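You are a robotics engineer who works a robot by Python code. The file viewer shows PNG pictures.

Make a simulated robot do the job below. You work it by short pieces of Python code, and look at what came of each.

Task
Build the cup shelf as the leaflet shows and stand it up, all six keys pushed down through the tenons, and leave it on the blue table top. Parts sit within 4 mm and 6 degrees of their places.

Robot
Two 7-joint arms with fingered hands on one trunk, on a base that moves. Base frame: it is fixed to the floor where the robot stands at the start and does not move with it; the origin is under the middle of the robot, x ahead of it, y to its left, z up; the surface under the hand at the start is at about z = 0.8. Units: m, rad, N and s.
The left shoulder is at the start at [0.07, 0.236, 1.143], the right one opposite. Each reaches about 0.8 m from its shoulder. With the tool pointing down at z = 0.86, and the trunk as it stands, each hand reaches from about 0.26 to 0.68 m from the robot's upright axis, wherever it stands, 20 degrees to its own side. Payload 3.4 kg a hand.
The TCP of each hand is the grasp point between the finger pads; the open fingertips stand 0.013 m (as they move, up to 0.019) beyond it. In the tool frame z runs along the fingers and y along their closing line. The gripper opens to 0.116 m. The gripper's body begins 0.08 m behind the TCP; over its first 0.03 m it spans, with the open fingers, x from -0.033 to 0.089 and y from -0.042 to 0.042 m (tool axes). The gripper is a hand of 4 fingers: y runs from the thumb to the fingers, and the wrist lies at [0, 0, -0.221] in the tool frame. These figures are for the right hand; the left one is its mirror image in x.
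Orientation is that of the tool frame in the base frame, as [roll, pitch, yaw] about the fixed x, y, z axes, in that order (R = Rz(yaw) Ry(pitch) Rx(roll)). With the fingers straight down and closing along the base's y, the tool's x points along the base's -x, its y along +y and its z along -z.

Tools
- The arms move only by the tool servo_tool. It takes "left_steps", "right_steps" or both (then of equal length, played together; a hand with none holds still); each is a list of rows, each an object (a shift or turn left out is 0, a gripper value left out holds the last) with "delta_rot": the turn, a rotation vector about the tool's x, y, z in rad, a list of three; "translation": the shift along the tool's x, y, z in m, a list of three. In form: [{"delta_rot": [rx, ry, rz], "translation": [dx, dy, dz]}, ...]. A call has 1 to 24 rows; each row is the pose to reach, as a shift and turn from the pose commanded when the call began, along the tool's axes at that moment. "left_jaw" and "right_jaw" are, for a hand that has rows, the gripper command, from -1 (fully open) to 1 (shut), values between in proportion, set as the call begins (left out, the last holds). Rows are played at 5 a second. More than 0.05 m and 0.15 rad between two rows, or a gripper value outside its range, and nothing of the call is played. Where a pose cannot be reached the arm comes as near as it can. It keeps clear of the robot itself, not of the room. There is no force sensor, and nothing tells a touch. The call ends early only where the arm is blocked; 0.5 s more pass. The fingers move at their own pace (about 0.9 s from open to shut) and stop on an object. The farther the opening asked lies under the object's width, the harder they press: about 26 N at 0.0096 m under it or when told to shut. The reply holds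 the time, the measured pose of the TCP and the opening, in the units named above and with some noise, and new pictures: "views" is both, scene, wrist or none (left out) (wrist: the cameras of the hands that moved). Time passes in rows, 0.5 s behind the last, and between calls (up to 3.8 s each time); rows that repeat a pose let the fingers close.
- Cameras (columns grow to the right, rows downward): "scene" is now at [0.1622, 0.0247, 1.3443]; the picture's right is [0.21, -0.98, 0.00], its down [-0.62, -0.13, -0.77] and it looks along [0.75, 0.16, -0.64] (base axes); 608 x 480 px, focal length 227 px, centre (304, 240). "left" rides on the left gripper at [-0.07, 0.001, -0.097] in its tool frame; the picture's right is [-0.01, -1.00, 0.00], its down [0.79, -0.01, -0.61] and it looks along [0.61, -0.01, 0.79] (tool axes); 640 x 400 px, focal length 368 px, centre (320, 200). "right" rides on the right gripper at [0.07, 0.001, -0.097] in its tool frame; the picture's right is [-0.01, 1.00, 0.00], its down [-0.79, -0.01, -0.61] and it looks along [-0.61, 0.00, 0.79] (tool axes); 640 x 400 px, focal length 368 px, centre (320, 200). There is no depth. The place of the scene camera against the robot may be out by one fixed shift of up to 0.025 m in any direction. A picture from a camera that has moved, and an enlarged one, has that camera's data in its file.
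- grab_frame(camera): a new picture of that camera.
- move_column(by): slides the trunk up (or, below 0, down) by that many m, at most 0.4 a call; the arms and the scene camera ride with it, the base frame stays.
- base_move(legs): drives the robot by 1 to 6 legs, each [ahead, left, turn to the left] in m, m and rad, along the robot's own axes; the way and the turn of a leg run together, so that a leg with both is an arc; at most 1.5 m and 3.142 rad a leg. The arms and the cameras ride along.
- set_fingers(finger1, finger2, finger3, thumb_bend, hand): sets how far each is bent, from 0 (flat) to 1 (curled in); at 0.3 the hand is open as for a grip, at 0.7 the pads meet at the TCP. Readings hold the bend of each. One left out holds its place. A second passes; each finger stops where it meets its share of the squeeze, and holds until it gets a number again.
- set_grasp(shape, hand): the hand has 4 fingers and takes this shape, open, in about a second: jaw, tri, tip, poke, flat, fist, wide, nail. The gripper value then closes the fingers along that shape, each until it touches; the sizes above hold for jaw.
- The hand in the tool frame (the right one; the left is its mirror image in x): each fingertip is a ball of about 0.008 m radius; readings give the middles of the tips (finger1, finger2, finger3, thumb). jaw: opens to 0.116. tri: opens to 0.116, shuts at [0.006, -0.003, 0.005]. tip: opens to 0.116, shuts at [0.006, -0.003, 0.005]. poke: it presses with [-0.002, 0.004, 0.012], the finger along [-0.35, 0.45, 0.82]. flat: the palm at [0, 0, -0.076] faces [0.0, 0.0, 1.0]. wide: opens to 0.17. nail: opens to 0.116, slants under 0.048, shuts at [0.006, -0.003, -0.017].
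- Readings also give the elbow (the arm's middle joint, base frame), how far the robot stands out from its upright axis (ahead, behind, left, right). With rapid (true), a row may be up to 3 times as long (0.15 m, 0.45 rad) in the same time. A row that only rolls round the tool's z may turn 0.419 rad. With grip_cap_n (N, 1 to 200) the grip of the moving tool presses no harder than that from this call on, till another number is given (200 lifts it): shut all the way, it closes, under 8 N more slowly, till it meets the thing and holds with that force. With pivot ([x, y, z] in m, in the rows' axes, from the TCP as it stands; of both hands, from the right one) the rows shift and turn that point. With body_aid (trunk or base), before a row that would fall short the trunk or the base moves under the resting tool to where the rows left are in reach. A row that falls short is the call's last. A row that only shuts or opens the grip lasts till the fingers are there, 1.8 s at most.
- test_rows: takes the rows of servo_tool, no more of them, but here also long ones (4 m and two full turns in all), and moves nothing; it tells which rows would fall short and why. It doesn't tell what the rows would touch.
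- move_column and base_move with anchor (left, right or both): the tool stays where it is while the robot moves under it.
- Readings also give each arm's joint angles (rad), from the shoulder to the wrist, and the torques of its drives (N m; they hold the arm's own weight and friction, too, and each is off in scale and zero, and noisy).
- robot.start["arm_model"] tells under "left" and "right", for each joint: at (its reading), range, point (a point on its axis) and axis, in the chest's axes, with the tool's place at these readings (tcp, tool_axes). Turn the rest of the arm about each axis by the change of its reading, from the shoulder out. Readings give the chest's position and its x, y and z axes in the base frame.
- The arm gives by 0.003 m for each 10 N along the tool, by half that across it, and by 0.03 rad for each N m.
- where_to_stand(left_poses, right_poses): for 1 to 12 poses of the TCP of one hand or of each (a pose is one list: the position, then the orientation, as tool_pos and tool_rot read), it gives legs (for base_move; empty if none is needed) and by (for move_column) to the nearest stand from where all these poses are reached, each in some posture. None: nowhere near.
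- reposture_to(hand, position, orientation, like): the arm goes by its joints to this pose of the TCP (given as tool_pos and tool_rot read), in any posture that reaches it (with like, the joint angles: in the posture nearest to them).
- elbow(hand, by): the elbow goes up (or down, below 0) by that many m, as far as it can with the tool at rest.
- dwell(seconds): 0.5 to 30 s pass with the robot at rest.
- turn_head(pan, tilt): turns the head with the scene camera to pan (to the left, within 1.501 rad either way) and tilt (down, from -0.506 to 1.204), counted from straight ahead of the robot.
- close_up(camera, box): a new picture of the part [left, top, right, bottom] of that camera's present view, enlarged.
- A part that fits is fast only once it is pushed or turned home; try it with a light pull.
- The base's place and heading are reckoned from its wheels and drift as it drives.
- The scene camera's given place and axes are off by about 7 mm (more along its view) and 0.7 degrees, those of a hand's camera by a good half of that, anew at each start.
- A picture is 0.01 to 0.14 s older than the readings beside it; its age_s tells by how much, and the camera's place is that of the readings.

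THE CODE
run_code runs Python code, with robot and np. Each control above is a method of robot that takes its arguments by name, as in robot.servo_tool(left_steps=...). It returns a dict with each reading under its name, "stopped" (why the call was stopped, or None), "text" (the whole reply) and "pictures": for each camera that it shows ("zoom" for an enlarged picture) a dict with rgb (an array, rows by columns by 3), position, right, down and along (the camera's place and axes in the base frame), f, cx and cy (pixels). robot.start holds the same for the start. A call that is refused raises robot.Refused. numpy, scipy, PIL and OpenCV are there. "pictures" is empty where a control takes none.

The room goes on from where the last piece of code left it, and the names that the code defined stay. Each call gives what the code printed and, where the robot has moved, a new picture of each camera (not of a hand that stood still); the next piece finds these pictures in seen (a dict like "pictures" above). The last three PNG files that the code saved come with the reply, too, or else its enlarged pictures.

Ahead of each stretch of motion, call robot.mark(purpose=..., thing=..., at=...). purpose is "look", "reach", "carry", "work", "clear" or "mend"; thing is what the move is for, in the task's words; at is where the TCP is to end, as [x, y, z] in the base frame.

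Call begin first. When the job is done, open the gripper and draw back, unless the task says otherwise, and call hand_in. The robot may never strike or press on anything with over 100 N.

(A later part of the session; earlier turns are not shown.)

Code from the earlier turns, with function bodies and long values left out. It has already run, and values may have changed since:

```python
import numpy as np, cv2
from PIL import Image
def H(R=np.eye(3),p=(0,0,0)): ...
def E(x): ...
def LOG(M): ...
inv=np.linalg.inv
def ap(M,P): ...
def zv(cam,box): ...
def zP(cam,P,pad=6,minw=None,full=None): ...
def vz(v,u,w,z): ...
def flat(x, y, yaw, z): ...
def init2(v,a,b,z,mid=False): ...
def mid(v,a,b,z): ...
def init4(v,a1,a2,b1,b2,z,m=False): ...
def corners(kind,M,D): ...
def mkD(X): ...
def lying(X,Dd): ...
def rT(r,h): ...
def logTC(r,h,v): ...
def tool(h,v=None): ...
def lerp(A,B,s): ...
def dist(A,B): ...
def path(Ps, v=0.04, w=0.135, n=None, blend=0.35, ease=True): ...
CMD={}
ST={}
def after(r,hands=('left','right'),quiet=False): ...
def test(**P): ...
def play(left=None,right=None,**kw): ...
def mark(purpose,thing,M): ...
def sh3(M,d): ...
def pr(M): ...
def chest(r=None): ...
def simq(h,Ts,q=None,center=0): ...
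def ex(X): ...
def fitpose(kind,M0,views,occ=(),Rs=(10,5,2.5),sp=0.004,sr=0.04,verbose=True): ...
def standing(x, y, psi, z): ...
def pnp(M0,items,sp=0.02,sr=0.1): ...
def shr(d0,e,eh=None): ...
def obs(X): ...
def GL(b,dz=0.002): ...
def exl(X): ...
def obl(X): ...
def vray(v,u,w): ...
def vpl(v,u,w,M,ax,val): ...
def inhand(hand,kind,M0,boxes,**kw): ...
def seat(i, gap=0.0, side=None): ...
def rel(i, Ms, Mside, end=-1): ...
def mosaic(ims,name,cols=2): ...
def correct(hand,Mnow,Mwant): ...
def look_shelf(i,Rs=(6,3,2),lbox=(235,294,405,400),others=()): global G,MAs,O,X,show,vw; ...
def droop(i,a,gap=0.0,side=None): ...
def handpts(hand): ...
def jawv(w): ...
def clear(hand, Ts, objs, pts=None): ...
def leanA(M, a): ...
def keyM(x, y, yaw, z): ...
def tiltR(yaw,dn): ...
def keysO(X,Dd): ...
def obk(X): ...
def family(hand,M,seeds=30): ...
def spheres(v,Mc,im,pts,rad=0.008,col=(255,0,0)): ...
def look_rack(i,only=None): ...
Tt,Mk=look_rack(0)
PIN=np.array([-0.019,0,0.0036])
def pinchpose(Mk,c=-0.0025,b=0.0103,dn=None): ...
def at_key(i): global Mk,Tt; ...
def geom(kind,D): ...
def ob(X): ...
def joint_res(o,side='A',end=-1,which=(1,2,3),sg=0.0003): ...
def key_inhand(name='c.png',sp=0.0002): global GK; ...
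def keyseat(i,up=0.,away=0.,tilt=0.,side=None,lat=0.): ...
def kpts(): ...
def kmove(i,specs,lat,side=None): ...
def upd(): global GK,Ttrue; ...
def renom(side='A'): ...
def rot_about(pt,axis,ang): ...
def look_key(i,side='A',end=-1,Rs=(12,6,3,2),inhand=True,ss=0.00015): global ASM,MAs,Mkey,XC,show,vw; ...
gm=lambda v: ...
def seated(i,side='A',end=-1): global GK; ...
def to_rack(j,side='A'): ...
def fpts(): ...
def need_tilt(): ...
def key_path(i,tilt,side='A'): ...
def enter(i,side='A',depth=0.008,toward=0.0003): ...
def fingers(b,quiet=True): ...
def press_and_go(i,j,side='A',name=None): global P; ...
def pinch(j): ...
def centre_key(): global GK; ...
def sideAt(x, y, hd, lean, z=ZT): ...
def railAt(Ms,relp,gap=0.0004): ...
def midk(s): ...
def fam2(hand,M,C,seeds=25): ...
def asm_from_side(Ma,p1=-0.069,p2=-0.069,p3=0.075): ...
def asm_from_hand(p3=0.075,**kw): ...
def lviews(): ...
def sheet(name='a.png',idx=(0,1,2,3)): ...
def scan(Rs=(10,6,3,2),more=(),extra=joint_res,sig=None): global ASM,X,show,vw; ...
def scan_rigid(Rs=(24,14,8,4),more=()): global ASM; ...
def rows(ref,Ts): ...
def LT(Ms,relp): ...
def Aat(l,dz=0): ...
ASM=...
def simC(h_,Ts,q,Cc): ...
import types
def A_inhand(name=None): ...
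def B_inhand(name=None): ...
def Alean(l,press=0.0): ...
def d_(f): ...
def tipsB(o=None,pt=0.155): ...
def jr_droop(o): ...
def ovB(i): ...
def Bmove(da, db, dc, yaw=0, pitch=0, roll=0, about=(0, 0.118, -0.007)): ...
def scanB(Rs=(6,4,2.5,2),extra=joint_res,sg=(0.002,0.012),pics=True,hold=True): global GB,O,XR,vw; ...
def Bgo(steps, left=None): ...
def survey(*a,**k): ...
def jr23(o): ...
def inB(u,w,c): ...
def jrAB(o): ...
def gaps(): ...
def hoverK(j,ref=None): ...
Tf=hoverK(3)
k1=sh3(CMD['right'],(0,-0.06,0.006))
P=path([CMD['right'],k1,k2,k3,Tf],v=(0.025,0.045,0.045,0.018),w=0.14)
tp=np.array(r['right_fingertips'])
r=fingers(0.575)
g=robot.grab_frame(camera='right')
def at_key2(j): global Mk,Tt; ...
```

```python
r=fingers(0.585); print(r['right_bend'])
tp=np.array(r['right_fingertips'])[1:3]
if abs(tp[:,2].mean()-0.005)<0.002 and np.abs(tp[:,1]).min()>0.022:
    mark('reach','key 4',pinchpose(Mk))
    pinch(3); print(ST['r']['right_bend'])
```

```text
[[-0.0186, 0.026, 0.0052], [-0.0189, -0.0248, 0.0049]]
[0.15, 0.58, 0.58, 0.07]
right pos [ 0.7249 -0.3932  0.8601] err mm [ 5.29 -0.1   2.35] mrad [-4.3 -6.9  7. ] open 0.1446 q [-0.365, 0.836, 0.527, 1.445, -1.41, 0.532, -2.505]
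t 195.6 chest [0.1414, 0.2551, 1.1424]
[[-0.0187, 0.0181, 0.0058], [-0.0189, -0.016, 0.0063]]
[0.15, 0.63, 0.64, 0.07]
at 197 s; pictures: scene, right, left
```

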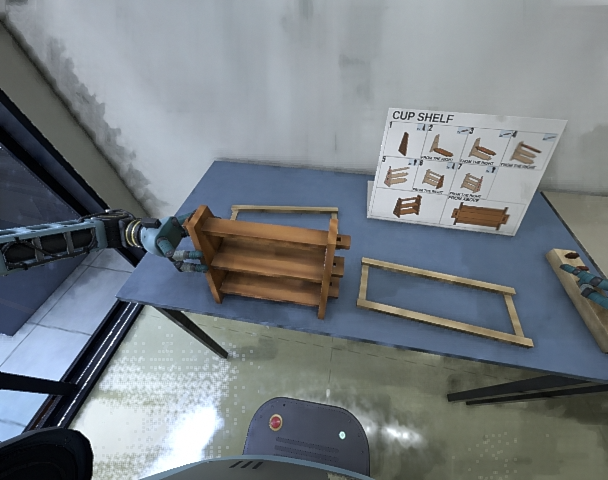

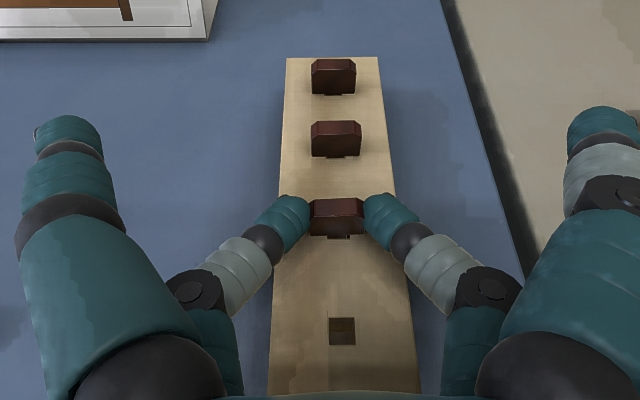

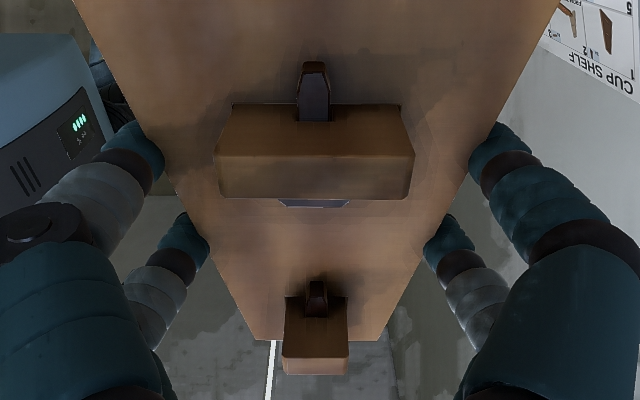

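```python
at_key2(3)
GK=inv(Tt)@Mk; centre_key(); TILT=need_tilt(); print('TILT',TILT)
scanB(extra=jrAB,hold=False); gaps()
print(d_(look_key)); print('---'); print(d_(upd)); print('---'); print(d_(seated))
for c in look_key.__code__.co_consts:
    if isinstance(c,types.CodeType): print('  >>',c.co_name,d_(c))
```

```text
cam [  1.51   0.86   0.91   9.91 -12.18   7.47] [0.23 0.21 0.12 1.28 1.44 0.99] key [ 0.9493  0.5353 21.324 ]
pinch in key frame mm [ 1.2  10.98 -1.97] tips [-16.9  10.8  -1.5  17.2  10.7  -0.4] rot mrad [-18.4   8.2  15.2]
TILT 0.16254530847194976
scene only
[[-0.35 -0.4  40.16  3.37  1.04  3.27]
 [-0.14 -0.58 40.22  4.35  1.45 -0.34]
 [ 0.7  -1.17 40.21  5.74  0.71  5.35]]
A base [0.6206 0.4588 0.7989] up [-0.0032 -0.0048  1.    ] n [-0.0125  0.9999  0.0048]
B base [0.6239 0.2146 0.7991] up [-0.003 -0.004  1.   ] n [ 0.0102 -0.9999 -0.004 ]
tips in B: across, up, depth(mm) | yaw, pitch, roll (mrad)
[[-0.35 -0.4  40.16  3.37  1.04  3.27]
 [-0.14 -0.58 40.22  4.35  1.45 -0.34]
 [ 0.7  -1.17 40.21  5.74  0.71  5.35]]
XR [ 0.08  0.11 -0.23  3.24 -2.1  -4.18]
shelf 1 shoulder gap at A 0.32 at B -0.16 mm
shelf 2 shoulder gap at A 0.31 at B -0.22 mm
shelf 3 shoulder gap at A 0.23 at B -0.21 mm
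grab + NULL 'right' () =v tool + NULL 'right' v () T_, T_ GK @ =Mk0 grab + NULL 'scene' () =vf ASM side 1 =A_ zv + NULL 'right' (255, 180, 415, 300) () =vz_ zv + NULL 'right' (200, 70, 470, 300) () =vm v vm, vz_ zP + NULL 'scene' ap + NULL A_ 0 DT 'z%d' i % 0.025 + 0.015 () vf ('full',) () zP + NULL 'scene' ap + NULL A_ (0, 0.19, 0) () vf ('full',) () =vw list + NULL ASM () =names A_ end i names <code object OB at 0x556f6a5b1ff0, file "code92", line 9> =OB Mk0 OB side v <code object ob at 0x556f6b9199a0, file "code92", line 11> =ob dict + NULL np zeros + NULL|self 6 () np zeros + NULL|self 6 () XC copy + NULL|self () np zeros + NULL|self 6 () ('W', 's', 'c', 'k') () =X0_ dict + NULL 0 np r_ 0.002 3 * 0.01 3 * 0 np r_ ss 3 * 0.003 3 * 0 np r_ 0.002 3 * 0.005 3 * 0 inhand np r_ 0.0003 3 * 0.03 3 * np r_ 0.002 3 * 0.05 3 * ('W', 's', 'c', 'k') () =p_ solve + NULL X0_, p_ ob, Rs False ('Rs', 'verbose') () =X, sd X =n print + NULL ' ' n np round + NULL|self X, n 1000 * 2 () () to L3 ob X () =_ =o OB X () =ASM =W_ X 'c' =XC ASM 'A' 1 =MAs o 0 2 -1 1 =Mkey KEYS =n W_ KEYS n @ KEYS n to L5 keyseat + NULL i ASM side 1 ('side',) () =Ks inv + NULL Ks () Mkey @ =R_ ASM 'S%d' i % 1 =Ms ap + NULL inv + NULL Ks () Ms @ 0 end 0.1385 * 0.006 () =hole print + NULL 'tip lat/up/toward wall' np round + NULL|self ap + NULL R_ (0, -0.024, 0) () 1000 * 2 () 'head' np round + NULL|self R_ None 3 3 1000 * 2 () 'rot' np round + NULL|self LOG + NULL R_ () 3 None 1000 * () 'hole outer edge' np round + NULL|self hole 1000 * 2 () () mosaic + NULL overlay + NULL vw 2 o 2 1 o 2 2 D o 2 3 ('extra',) () 255 vw 2 'rgb' 255.0 / 0.6 ** * 'a.png' () mosaic + NULL overlay + NULL vw 3 o 3 1 o 3 2 D o 3 3 ('extra',) () vw 3 'rgb' 'b.png' () upd + NULL () hole RET
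 A_ E + NULL X 'W' () @ inv + NULL A_ () @ =W_ names n n, n ASM n 0 W_ ASM n 1 @ n 'S%d' i % bool(==) H + NULL 0 end 0.13 * 0 ('p',) () E + NULL X 's' () @ H + NULL 0 end 0.13 * 0 ('p',) () @ np eye + NULL|self 4 () @ to L2 =n W_ RET
 =n OB X () =o, W_ CM + NULL v () E + NULL X 'c' () @ =Mc 'key' Mc inv + NULL CM + NULL v () () @ Mk0 @ E + NULL X 'k' () @ =key KEYS values + NULL|self () m =m 'key' W_, m @ to L2 =ks =m D vw w j n w, w w 'cam' 'right' bool(==) Mc CM + NULL w () o side w 'cam' 'right' bool(==) (1, 2, 3) (1, 2) j j, o 'S%d' j % to L12 =j + key + ks, o n n, n side bool(!=) to L16 n 0 'S' bool(!=) to L16 o, n to L16 =n + w 'cam' 'right' bool(==) o 'S3' + to L6 =n =j =w RET
 =m =j =n =n =j =w
---
CM + NULL vw 0 () E + NULL XC () @ inv + NULL CM + NULL vw 0 () () @ tool + NULL 'right' vw 0 () @ =Ttrue inv + NULL Ttrue () Mkey @ =GK print + NULL 'pinch in key' np round + NULL|self ap + NULL inv + NULL GK () PIN () 1000 * 1 () 'tips from wall' np round + NULL|self ap + NULL inv + NULL ASM SD 1 () Ttrue @ np array + NULL|self ST 'r' 'right_fingertips' () (0, 0, 0.0014) - () None None 2 0.007 - 1000 * 1 () ()
---
tool + NULL 'right' () =Tn CM + NULL grab + NULL 'right' () () E + NULL XC () @ inv + NULL CM + NULL grab + NULL 'right' () () () @ Tn @ =Tn inv + NULL Tn () keyseat + NULL i ASM side 1 ('side',) () @ =GK look_key + NULL i, side end False 0.0003 ('inhand', 'ss') () =h_ print + NULL 'key in shelf' np round + NULL|self ap + NULL inv + NULL ASM 'S%d' i % 1 () Mkey @ (0, 0, 0) () 0 end 0.134 * 0.006 - 1000 * 2 () ()
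  >> OB A_ E + NULL X 'W' () @ inv + NULL A_ () @ =W_ names n n, n ASM n 0 W_ ASM n 1 @ n 'S%d' i % bool(==) H + NULL 0 end 0.13 * 0 ('p',) () E + NULL X 's' () @ H + NULL 0 end 0.13 * 0 ('p',) () @ np eye + NULL|self 4 () @ to L2 =n W_ RET
 =n
  >> ob OB X () =o, W_ CM + NULL v () E + NULL X 'c' () @ =Mc 'key' Mc inv + NULL CM + NULL v () () @ Mk0 @ E + NULL X 'k' () @ =key KEYS values + NULL|self () m =m 'key' W_, m @ to L2 =ks =m D vw w j n w, w w 'cam' 'right' bool(==) Mc CM + NULL w () o side w 'cam' 'right' bool(==) (1, 2, 3) (1, 2) j j, o 'S%d' j % to L12 =j + key + ks, o n n, n side bool(!=) to L16 n 0 'S' bool(!=) to L16 o, n to L16 =n + w 'cam' 'right' bool(==) o 'S3' + to L6 =n =j =w RET
 =m =j =n =n =j =w
at 197 s; pictures: b.png, a.png
```

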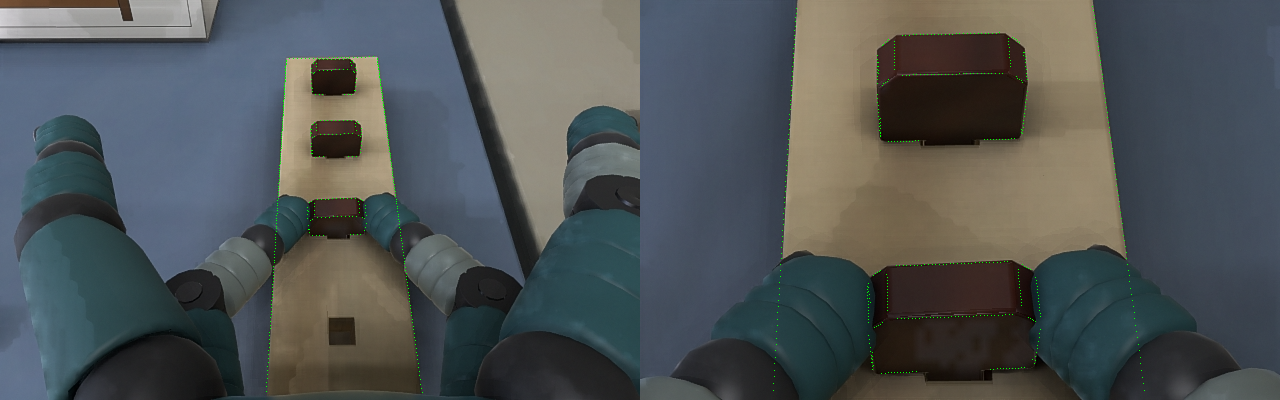

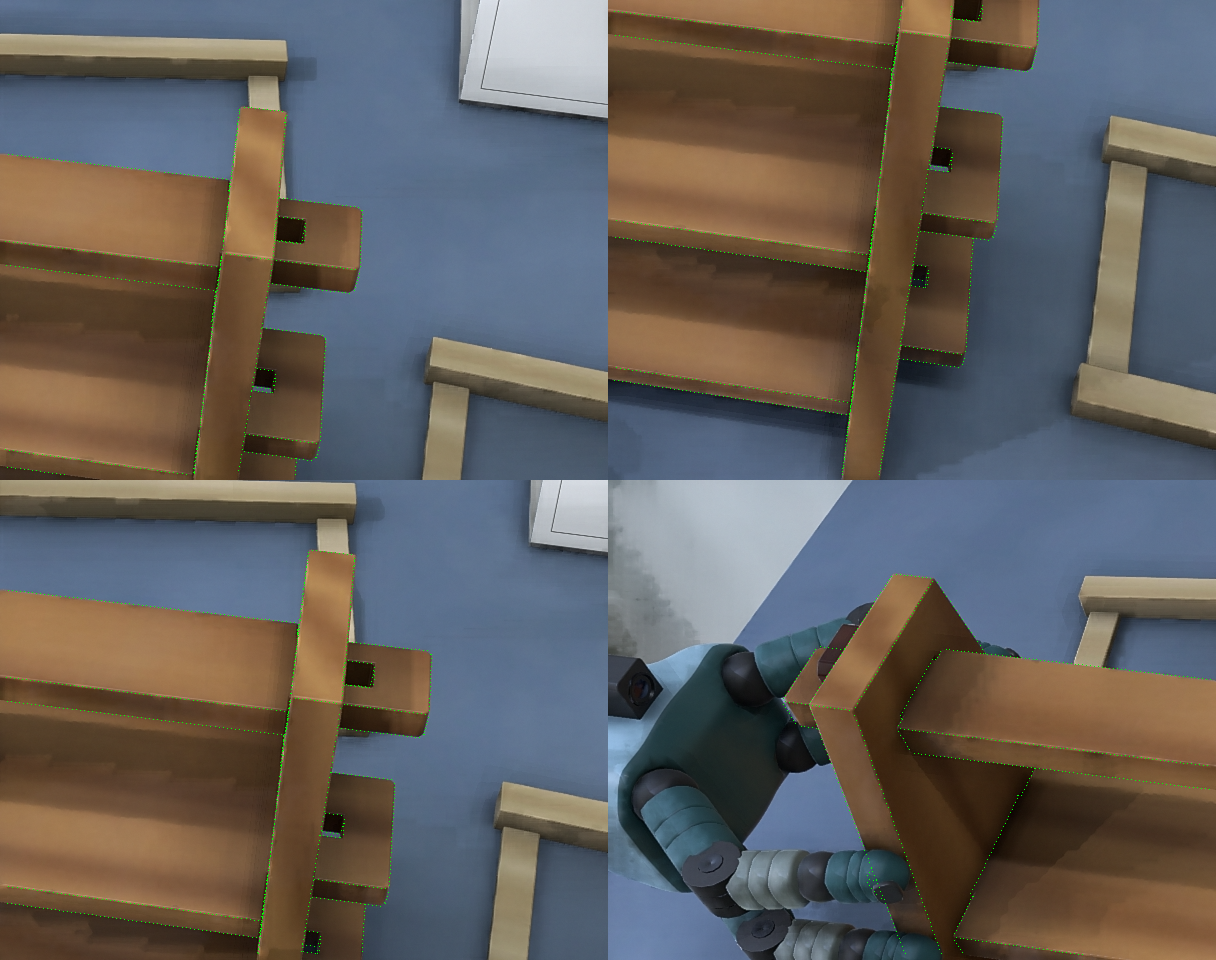

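```python
KEYS={}; SD='B'; offR=np.array([-0.0015,-0.001,0.001])
TILT=min(TILT,0.16)
def key_pathB(i,tilt):
    Sd=ASM['B'][1]
    Tpre=sh3(keyseat(i,0.029,0.003,tilt,Sd)@inv(GK),offR)
    k1=sh3(CMD['right'],(0,0,0.043))
    k3=sh3(Tpre,Sd[:3,2]*0.05+np.array([0,0,0.004]))
    k2=lerp(k1,k3,0.5); k2[:3,3]=(k2[0,3]-0.015,-0.14,max(0.93,k2[2,3]))
    return path([CMD['right'],k1,k2,k3,Tpre],v=(0.013,0.046,0.046,0.018),w=0.14,blend=0.25)
P=key_pathB(1,TILT)
print(len(P)); 
print(np.round([ (T_@GK)[:3,3] for T_ in P],4)[[0,1,2,3,4,5,-4,-3,-2,-1]])
print(clear('right',P,[ASM['B'],ASM['S1'],ASM['S2'],ASM['S3']],fpts()))
rr=test(right=P[:24])
if len(P)>24: rr2=test(right=P[::2]+[P[-1]])
print(np.round(simq('right',P),2)[::4])
```

```text
20
[[ 0.7175 -0.3943  0.8346]
 [ 0.7175 -0.3943  0.8469]
 [ 0.7175 -0.3943  0.8593]
 [ 0.7149 -0.3836  0.8697]
 [ 0.7067 -0.3491  0.876 ]
 [ 0.6965 -0.3068  0.8808]
 [ 0.6229  0.1539  0.8726]
 [ 0.6227  0.1713  0.8713]
 [ 0.6225  0.1884  0.87  ]
 [ 0.6224  0.1952  0.8695]]
[[523 523 523 511 475 433 393 353 315 278 242 205 170 135 101  68  44  27  12   5]
 [500 501 503 493 458 417 379 343 308 274 240 207 174 140 101  63  41  32  29  29]
 [501 500 500 488 451 408 367 328 290 253 216 180 145 112  81  51  28  21  20  18]
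 [515 513 511 497 459 414 372 331 293 256 221 188 158 132 112 101  94  77  59  53]]
every row is in reach
right fingertips at the last pose, as now bent (base frame): [[0.611, 0.396, 0.918], [0.552, 0.377, 0.879], [0.52, 0.367, 0.88], [0.458, 0.349, 0.918]]
[[-0.4   0.86  0.54  1.47 -1.43  0.52 -2.45  0.    0.55]
 [-0.52  0.85  0.66  1.65 -1.39  0.64 -2.42  0.    0.58]
 [-0.56  0.75  0.65  1.91 -1.18  0.94 -2.67  0.    0.33]
 [-0.34  0.8   0.23  2.   -1.12  1.04 -2.8   0.    0.2 ]
 [ 0.13  0.64 -0.35  1.87 -1.23  1.14 -2.85  0.    0.15]]
at 197 s; pictures: scene
```

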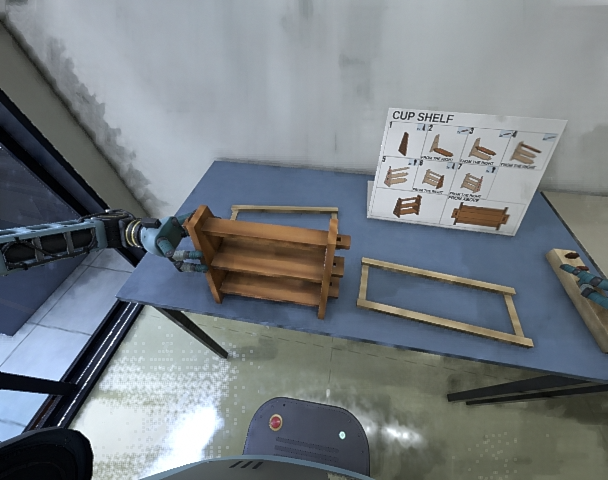

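```python
mark('carry','key 4 to the bottom tenon',P[-1])
r=play(right=P)
print(r['right_fingertips'])
```

```text
right pos [0.6231 0.1928 0.8993] err mm [ 1.6   0.93 -0.03] mrad [-1.4 -7.8  7.6] open 0.1446 q [0.162, 0.555, -0.415, 1.878, -1.335, 1.098, -2.805]
t 202.3 chest [0.1436, 0.257, 1.1431]
[[0.0184, 0.0799, -0.002], [-0.0187, 0.0181, 0.0058], [-0.0189, -0.016, 0.0063], [0.0185, -0.08, -0.0026]]
at 202 s; pictures: scene, right, left
```

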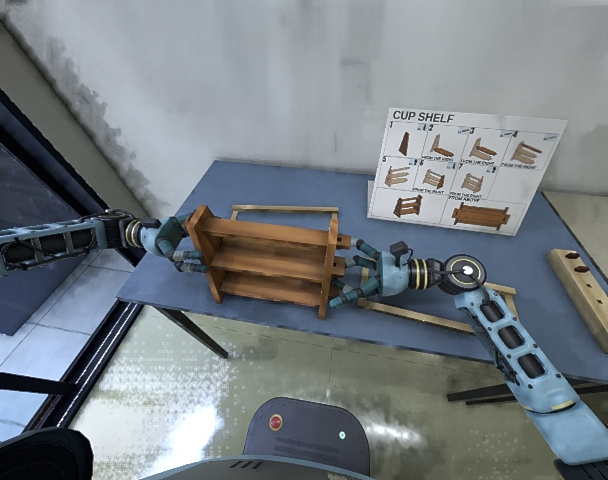

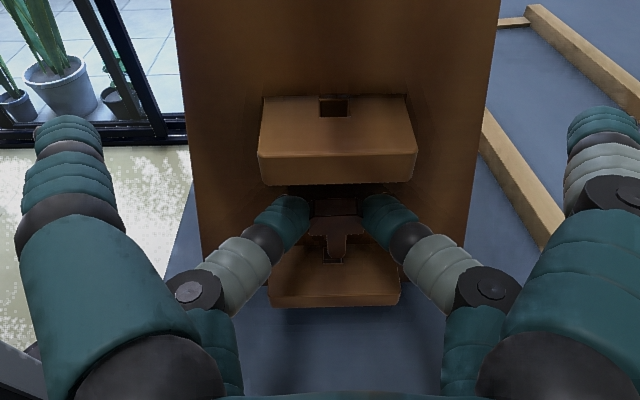

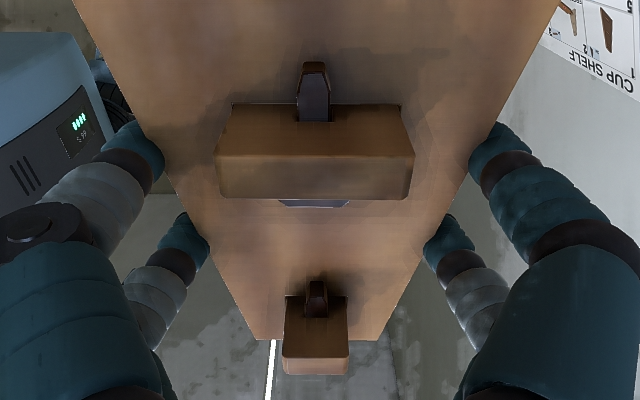

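```python
XC=np.zeros(6)
hole=look_key(1,'B',1)
```

```text
W [-0.06 -0.19  0.17 -2.6  -0.55 -0.48]
  s [-0.01 -0.03  0.16  0.7   0.95  1.2 ]
  c [0.12 0.5  0.66 3.11 0.97 0.69]
  k [  0.05  -0.12   0.1   15.33 -17.22 -19.58]
tip lat/up/toward wall [-1.2   5.42 -2.86] head [-0.55 29.14 -6.42] rot [-149.  -11.  -26.] hole outer edge [ 0.41 -1.05 -5.32]
pinch in key [ 0.8 11.1 -2.3] tips from wall [14.7 14.  13.1 13. ]
at 202 s; pictures: a.png, b.png
```

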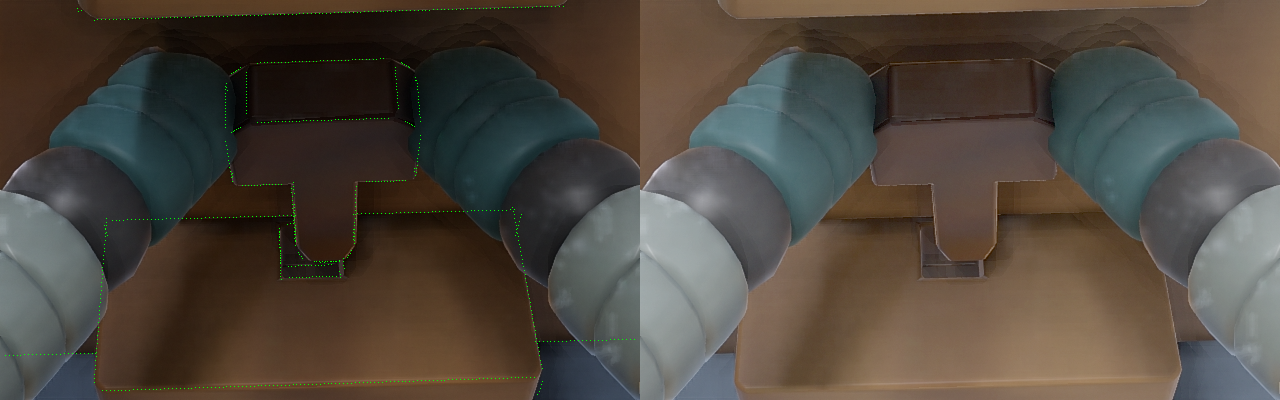

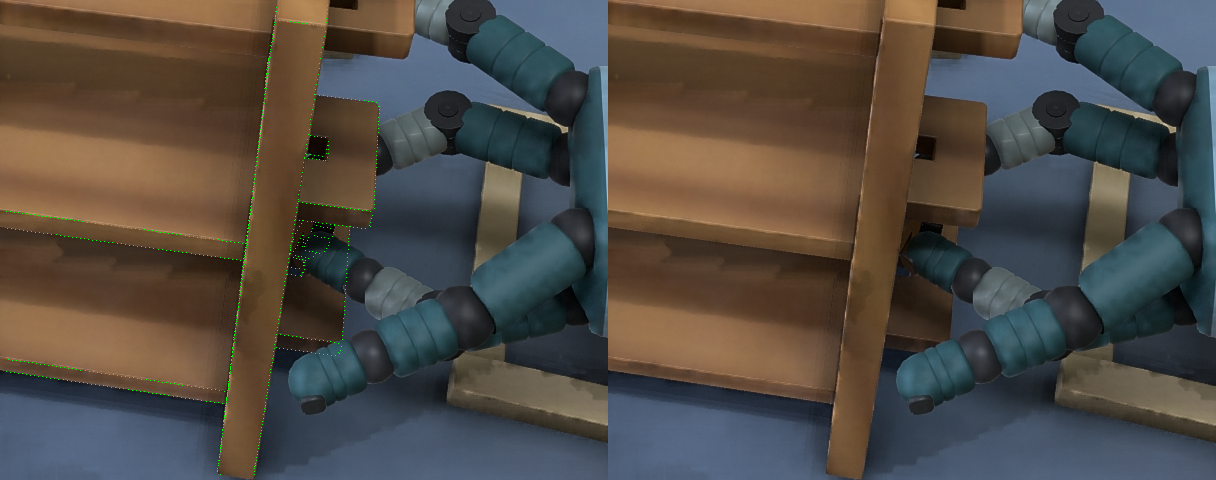

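```python
def enterB(i,depth=0.008,toward=0.0,margin=0.0112):
    Sd=ASM['B'][1]; Ks=keyseat(i,side=Sd)
    tips=np.array(ST['r']['right_fingertips'])[1:3]-np.array([0,0,0.0014])
    tk=ap(inv(GK),tips)
    def KT(up,tilt): return Ks@H(p=(hole[0],up,hole[2]+0.0053+toward))@E([0,0,0,-tilt,0,0])@H(p=(0,0.024,0))
    for tilt in np.arange(0.12,0.2,0.002):
        if (ap(inv(Sd)@KT(0,tilt),tk)[:,2]-0.007).mean()>margin: break
    t=ap(inv(Ks)@Mkey,np.array([0,-0.024,0]))
    u0=max(hole[1]+0.0035,min(t[1]-0.002,hole[1]+0.005)); u1=hole[1]-depth
    ups=np.linspace(u0,u1,int(np.ceil((u0-u1)/0.0032))+1)
    print('tilt',round(tilt,3),'tips from wall',np.round((ap(inv(Sd)@KT(0,tilt),tk)[:,2]-0.007)*1e3,1),'ups',np.round(ups*1e3,1))
    Ps=[correct('right',Mkey,KT(u,tilt)) for u in ups]
    return play(right=Ps)
r=enterB(1)
```

```text
tilt 0.164 tips from wall [11.5 11. ] ups [ 3.4  0.3 -2.8 -5.9 -9. ]
right pos [0.6215 0.1941 0.884 ] err mm [ 0.11  0.19 -0.8 ] mrad [-0.1 -8.9  6.2] open 0.1446 q [0.154, 0.534, -0.426, 1.824, -1.311, 1.115, -2.852]
t 203.6 chest [0.1436, 0.2571, 1.1431]
at 204 s; pictures: scene, right
```

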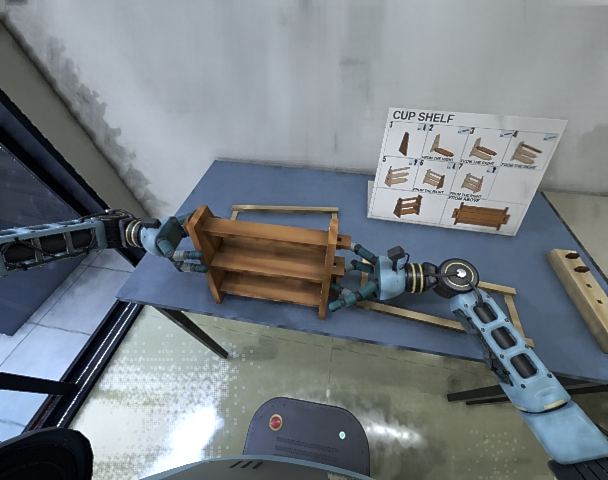

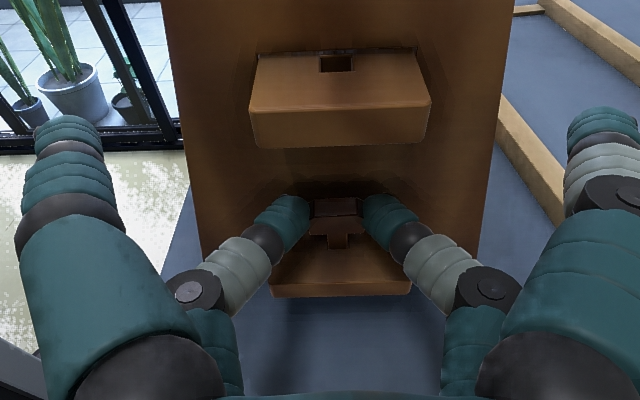

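```python
hole=look_key(1,'B',1)
```

```text
W [-0.17  0.11  0.08 -0.2  -0.34  0.06]
  s [-0.01  0.06 -0.18  1.74 -2.72 -1.41]
  c [0.38 0.4  0.21 3.4  1.03 0.02]
  k [ -0.29   0.01   0.37 -25.3    2.08 -16.52]
tip lat/up/toward wall [ 0.67 -9.28  0.15] head [ 1.11 14.28 -4.4 ] rot [-191.    0.  -18.] hole outer edge [ 0.39 -1.21 -5.37]
pinch in key [ 0.9 11.2 -2.4] tips from wall [12.8 12.3 11.8 13.2]
at 204 s; pictures: a.png, b.png
```

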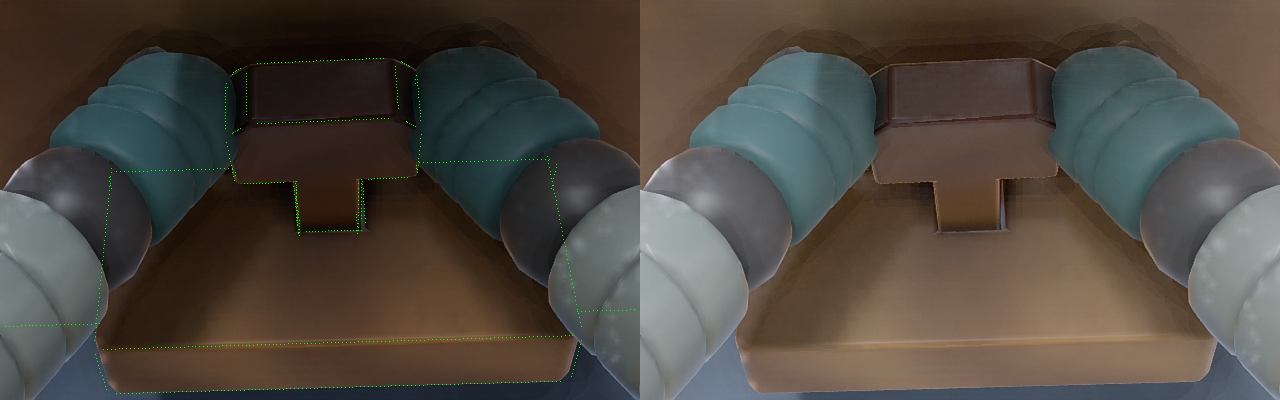

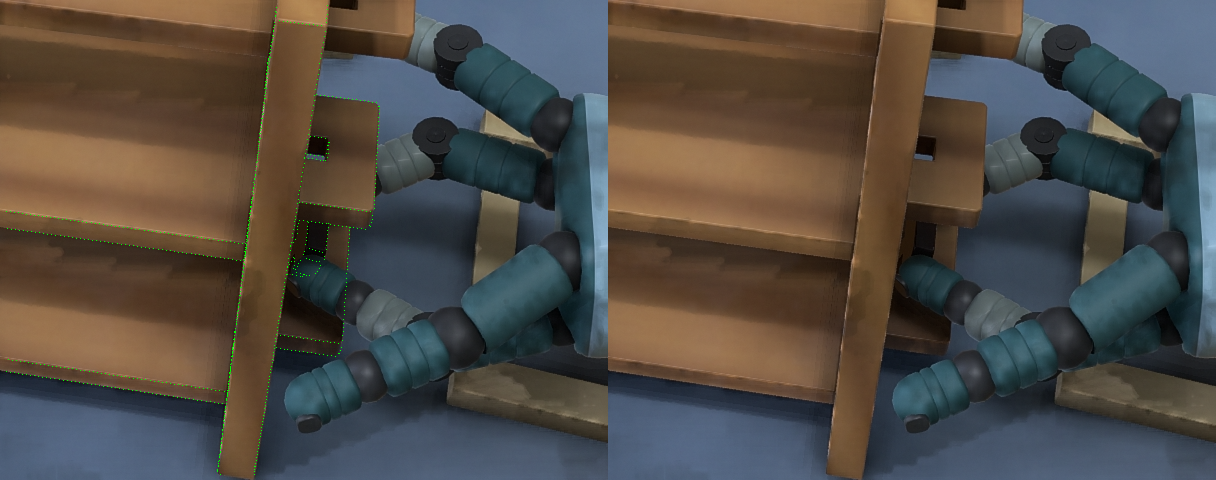

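```python
mark('work','key 4 down through the bottom tenon',CMD['right'])
r=fingers(0.585)
```

```text
[[-0.019, 0.026, 0.0049], [-0.0185, -0.0263, 0.0045]]
at 204 s; pictures: scene
```

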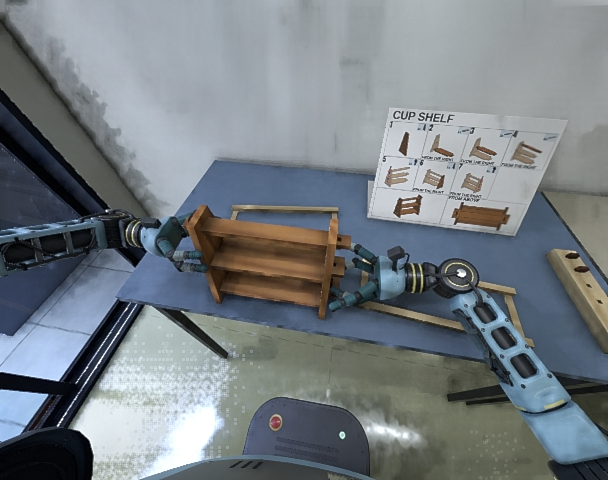

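```python
seated(1,'B',1)
```

```text
W [ 0.15 -0.11  0.02 -0.47 -0.07 -0.19]
  s [-0.08 -0.02 -0.11  4.41 -0.01 -0.62]
  c [0.41 0.45 0.28 3.15 1.17 2.58]
  k [ 0.33 -1.01 -0.46  3.51 12.3   4.65]
tip lat/up/toward wall [  0.63 -25.03  -0.58] head [ 0.49 -1.03 -0.5 ] rot [ 3. 10.  6.] hole outer edge [ 0.31 -1.28 -5.32]
pinch in key [ 2.2 25.8 -8.5] tips from wall [13.1 13.4 13.5 13.1]
key in shelf [ 0.16 -0.31  0.29]
at 204 s; pictures: a.png, b.png
```

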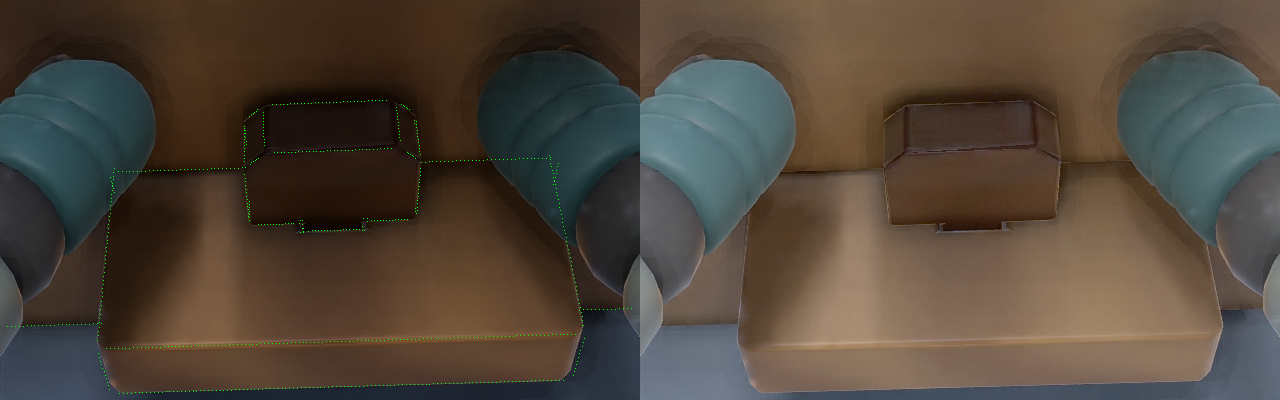

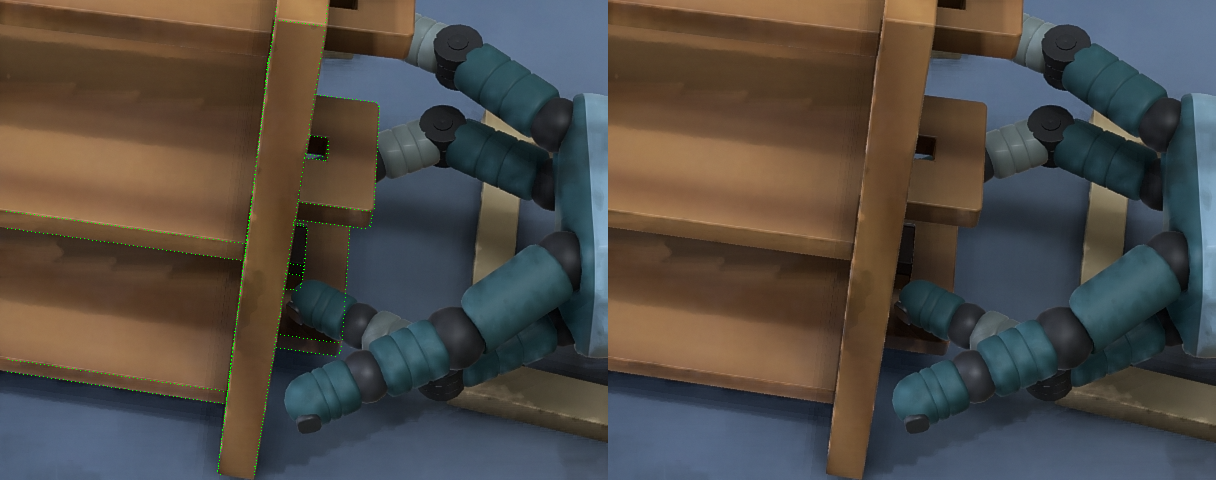

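```python
MB=ASM['B'][1]
press_and_go(1,4,'B')
```

```text
[[-0.0185, 0.0101, 0.0045], [-0.019, -0.0104, 0.005]]
right pos [0.6211 0.1933 0.8815] err mm [-0.33 -0.37  2.49] mrad [  1.7 -10.5   5.7] open 0.1446 q [0.15, 0.531, -0.426, 1.813, -1.309, 1.115, -2.868]
t 205.9 chest [0.1433, 0.257, 1.1432]
20
[[  5  18  41  68 100 132 165 199 232 266 299 330 361 392 425 459 493 512 522 527]
 [460 447 423 389 347 306 267 230 196 166 140 119 101  79  66  47  41  32  20  16]
 [482 470 446 413 372 334 298 264 234 209 182 151 126 100  80  50  35  23  13  14]
 [491 479 456 424 385 348 314 283 257 233 201 172 139 111  94  81  69  58  47  42]]
every row is in reach
right fingertips at the last pose, as now bent (base frame): [[0.873, -0.22, 0.9], [0.844, -0.154, 0.861], [0.839, -0.136, 0.861], [0.825, -0.067, 0.899]]
right pos [ 0.7608 -0.3936  0.8811] err mm [ 4.13 -0.48  3.38] mrad [-0.5 -2.1  9.3] open 0.1446 q [-0.258, 0.977, 0.374, 1.372, -1.372, 0.48, -2.423]
t 210.4 chest [0.1415, 0.2553, 1.1436]
[[-0.0189, 0.0278, 0.0049], [-0.0187, -0.0274, 0.0045]]
at 212 s; pictures: scene, right
```

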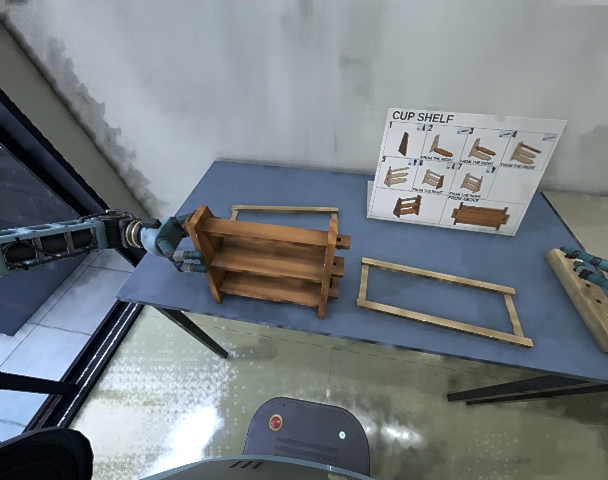

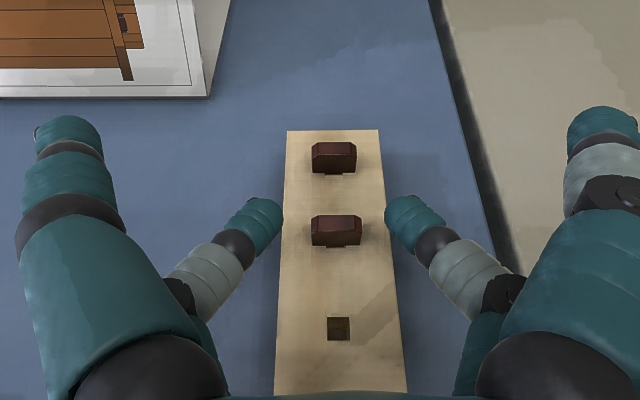

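```python
at_key2(4); print(ST['r']['right_fingertips'])
```

```text
cam [ 1.06 -0.67  0.62 -1.67 -5.93  4.71] [0.33 0.3  0.16 1.58 1.89 0.96] key [ 0.1279  0.0655 -1.3072]
pinch in key frame mm [ 1.52 32.02 -6.27] tips [-26.3  32.   -6.4  28.9  32.6  -6.6] rot mrad [ 0.9 -8.7  4.8]
[[0.0184, 0.0799, -0.002], [-0.0189, 0.0278, 0.0049], [-0.0187, -0.0274, 0.0045], [0.0185, -0.08, -0.0026]]
at 212 s; pictures: b.png
```

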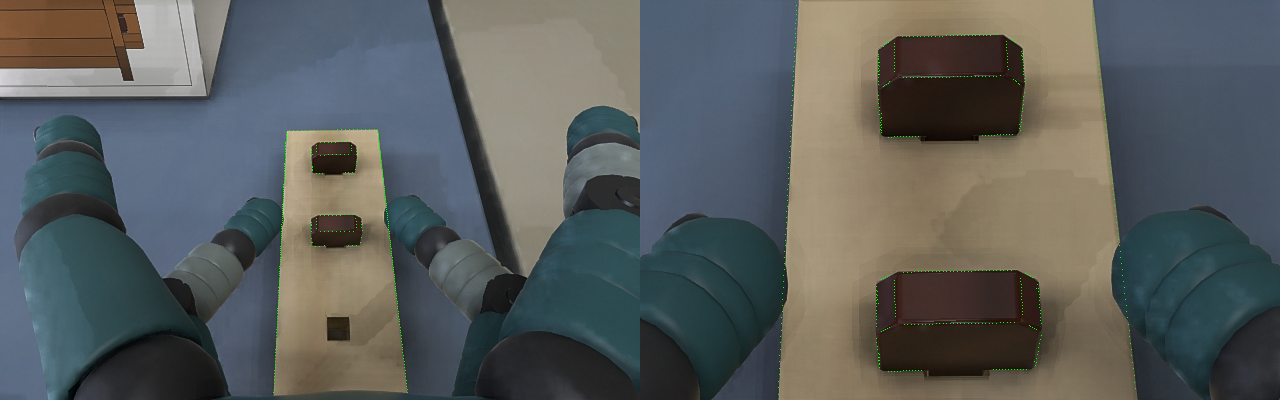

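```python
pinch(4)
```

```text
right pos [ 0.7653 -0.3935  0.8592] err mm [4.96 1.1  3.18] mrad [-3.1 -3.8  8.8] open 0.1446 q [-0.18, 0.918, 0.33, 1.304, -1.353, 0.483, -2.534]
t 213.0 chest [0.1415, 0.2554, 1.1436]
[[-0.019, 0.017, 0.0062], [-0.0193, -0.0161, 0.0061]]
at 214 s; pictures: scene, right
```

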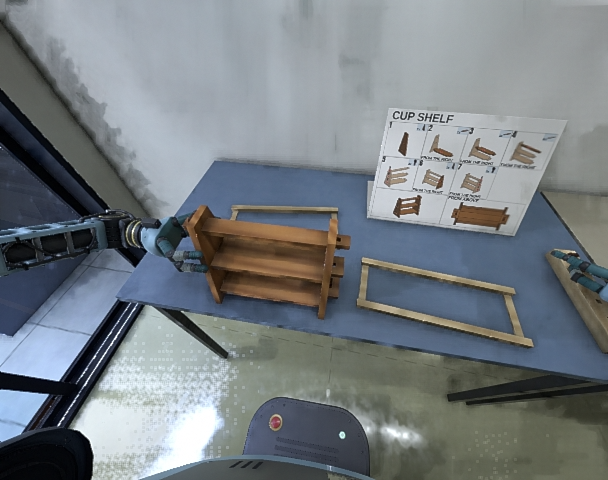

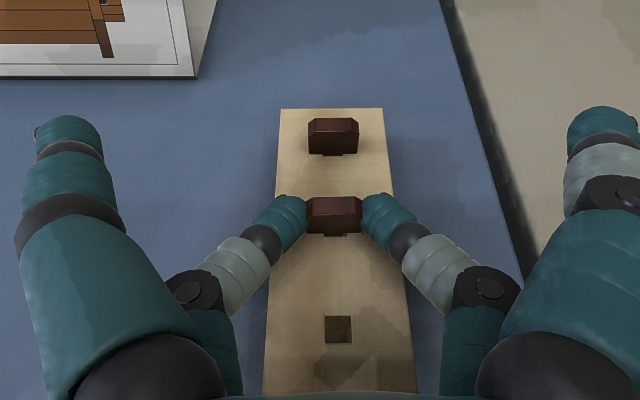

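```python
at_key2(4)
GK=inv(Tt)@Mk; centre_key(); TILT=min(need_tilt()+0.005,0.17); print('TILT',TILT)
scanB(extra=jrAB,hold=False,pics=False); gaps()
P=key_pathB(2,TILT); print(len(P))
print(np.round([ (T_@GK)[:3,3] for T_ in P],4)[[0,1,2,3,4,5,-4,-3,-2,-1]])
print(clear('right',P,[ASM['B'],ASM['S2'],ASM['S3']],fpts()))
rr=test(right=P[:24])
z=zP('scene',np.array([ap(ASM['B'][1],np.array([0,0.09,0.01]))])); Image.fromarray(np.clip((z['rgb']/255.)**0.7*255,0,255).astype(np.uint8)).save('a.png')
```

```text
cam [  2.22  -0.26   0.22  -2.92 -10.97   8.03] [0.24 0.26 0.13 1.52 1.52 0.95] key [0.7237 0.3881 7.7083]
pinch in key frame mm [ 0.15 10.21 -2.39] tips [-16.9   9.7  -1.4  16.2   9.6  -1.3] rot mrad [-6.2  1.1  6.3]
TILT 0.16020040665573013
scene only
[[-0.64 -0.07 40.23  1.23  2.31 -1.64]
 [-0.09 -0.73 40.23  3.12  0.25 -0.23]
 [ 0.66 -1.17 40.22  4.16  0.26  5.61]]
A base [0.6204 0.4586 0.7989] up [-0.0031 -0.0035  1.    ] n [-0.0111  0.9999  0.0034]
B base [0.6238 0.2144 0.7992] up [-0.0034 -0.0025  1.    ] n [ 0.0113 -0.9999 -0.0025]
tips in B: across, up, depth(mm) | yaw, pitch, roll (mrad)
[[-0.64 -0.07 40.23  1.23  2.31 -1.64]
 [-0.09 -0.73 40.23  3.12  0.25 -0.23]
 [ 0.66 -1.17 40.22  4.16  0.26  5.61]]
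XR [ 0.08  0.11 -0.23  3.24 -2.1  -4.18]
shelf 1 shoulder gap at A 0.49 at B -0.23 mm
shelf 2 shoulder gap at A 0.41 at B -0.23 mm
shelf 3 shoulder gap at A 0.32 at B -0.22 mm
20
[[ 0.7589 -0.3952  0.8337]
 [ 0.7589 -0.3952  0.8463]
 [ 0.7589 -0.3952  0.8589]
 [ 0.7551 -0.3834  0.8699]
 [ 0.7438 -0.3481  0.8779]
 [ 0.7304 -0.3063  0.885 ]
 [ 0.6226  0.1528  0.9567]
 [ 0.6222  0.1706  0.9555]
 [ 0.622   0.1879  0.9542]
 [ 0.622   0.1949  0.9537]]
[[529 529 528 515 477 434 393 355 317 280 244 208 172 138 104  70  46  29  13   6]
 [509 509 508 495 456 411 369 330 293 257 222 189 158 130  98  62  41  31  29  28]
 [526 523 521 506 465 419 375 333 293 256 219 183 149 118  92  55  30  22  23  23]]
every row is in reach
right fingertips at the last pose, as now bent (base frame): [[0.61, 0.397, 1.002], [0.551, 0.377, 0.963], [0.52, 0.367, 0.963], [0.458, 0.347, 1.001]]
at 214 s; pictures: scene, b.png, a.png
```

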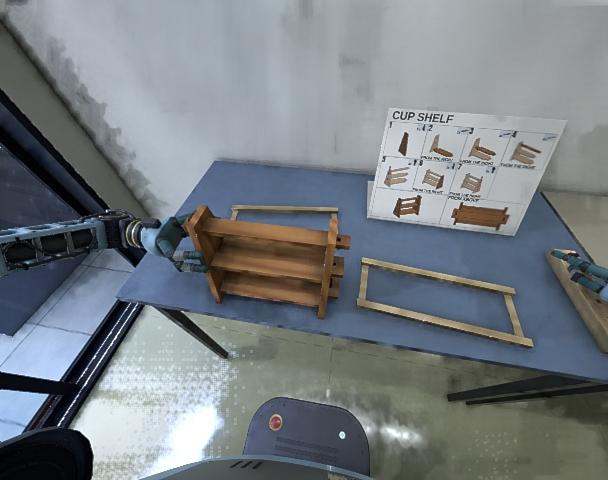

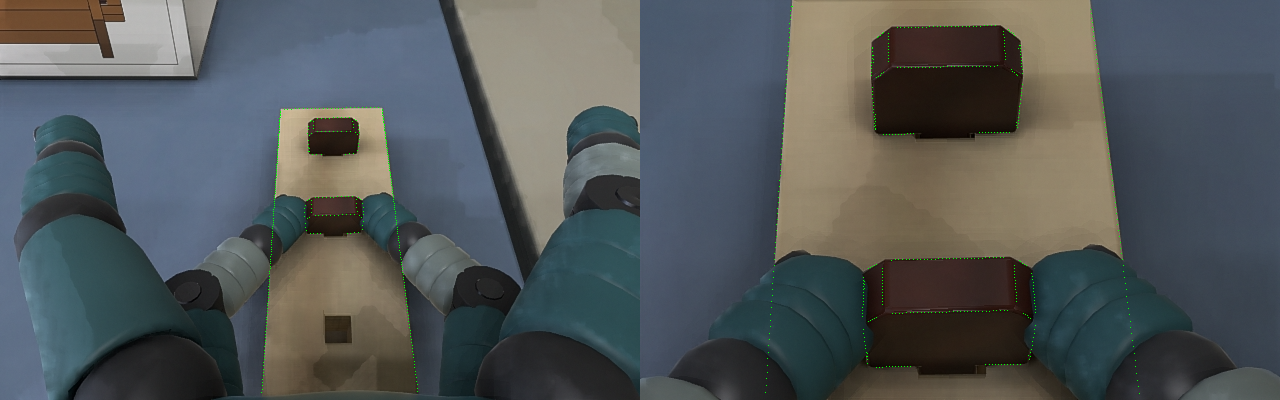

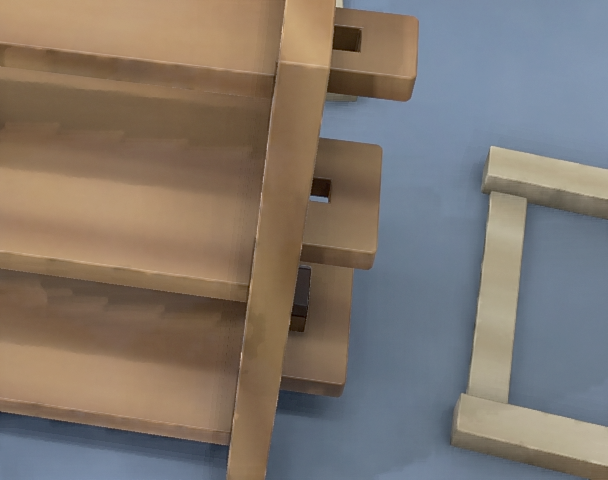

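```python
offR=np.array([-0.0028,-0.0005,0.0005])
P=key_pathB(2,TILT)
mark('carry','key 5 to the middle tenon',P[-1])
r=play(right=P)
print(r['right_fingertips'])
```

```text
right pos [0.6203 0.195  0.983 ] err mm [0.07 2.98 0.76] mrad [-5.2 -2.2  6.2] open 0.1446 q [0.34, 0.691, -0.468, 2.033, -1.269, 1.035, -2.562]
t 218.5 chest [0.1429, 0.2556, 1.1434]
[[0.0184, 0.0799, -0.002], [-0.019, 0.017, 0.0062], [-0.0193, -0.0161, 0.0061], [0.0185, -0.08, -0.0026]]
at 218 s; pictures: scene, right
```

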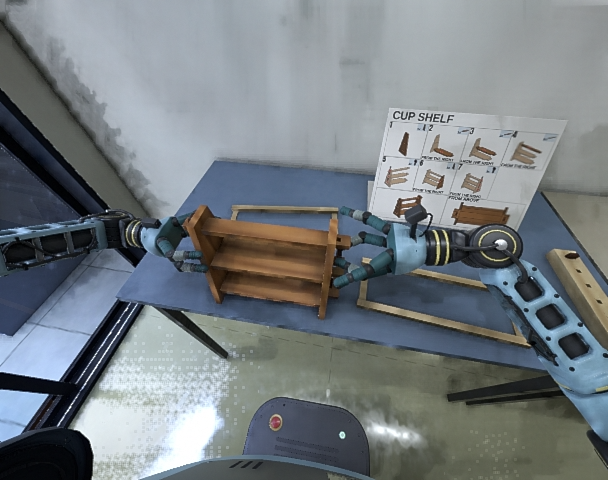

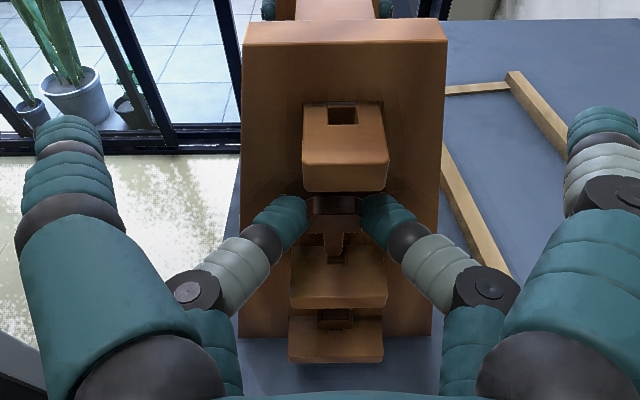

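```python
hole=look_key(2,'B',1)
```

```text
W [-0.    0.17  0.05 -3.1  -1.76  0.65]
  s [-0.02  0.03  0.2   3.03  2.36  0.47]
  c [ 2.01  1.63 -0.33  8.13 -8.65 -4.25]
  k [ 0.42 -0.31  0.36  6.43  0.85  9.31]
tip lat/up/toward wall [ 2.52  5.68 -1.12] head [ 2.17 29.37 -4.94] rot [-160.   18.   13.] hole outer edge [ 0.13 -1.31 -5.44]
pinch in key [ 0.1 10.5 -2.8] tips from wall [11.8 12.4 12.8 13.8]
at 218 s; pictures: a.png, b.png
```

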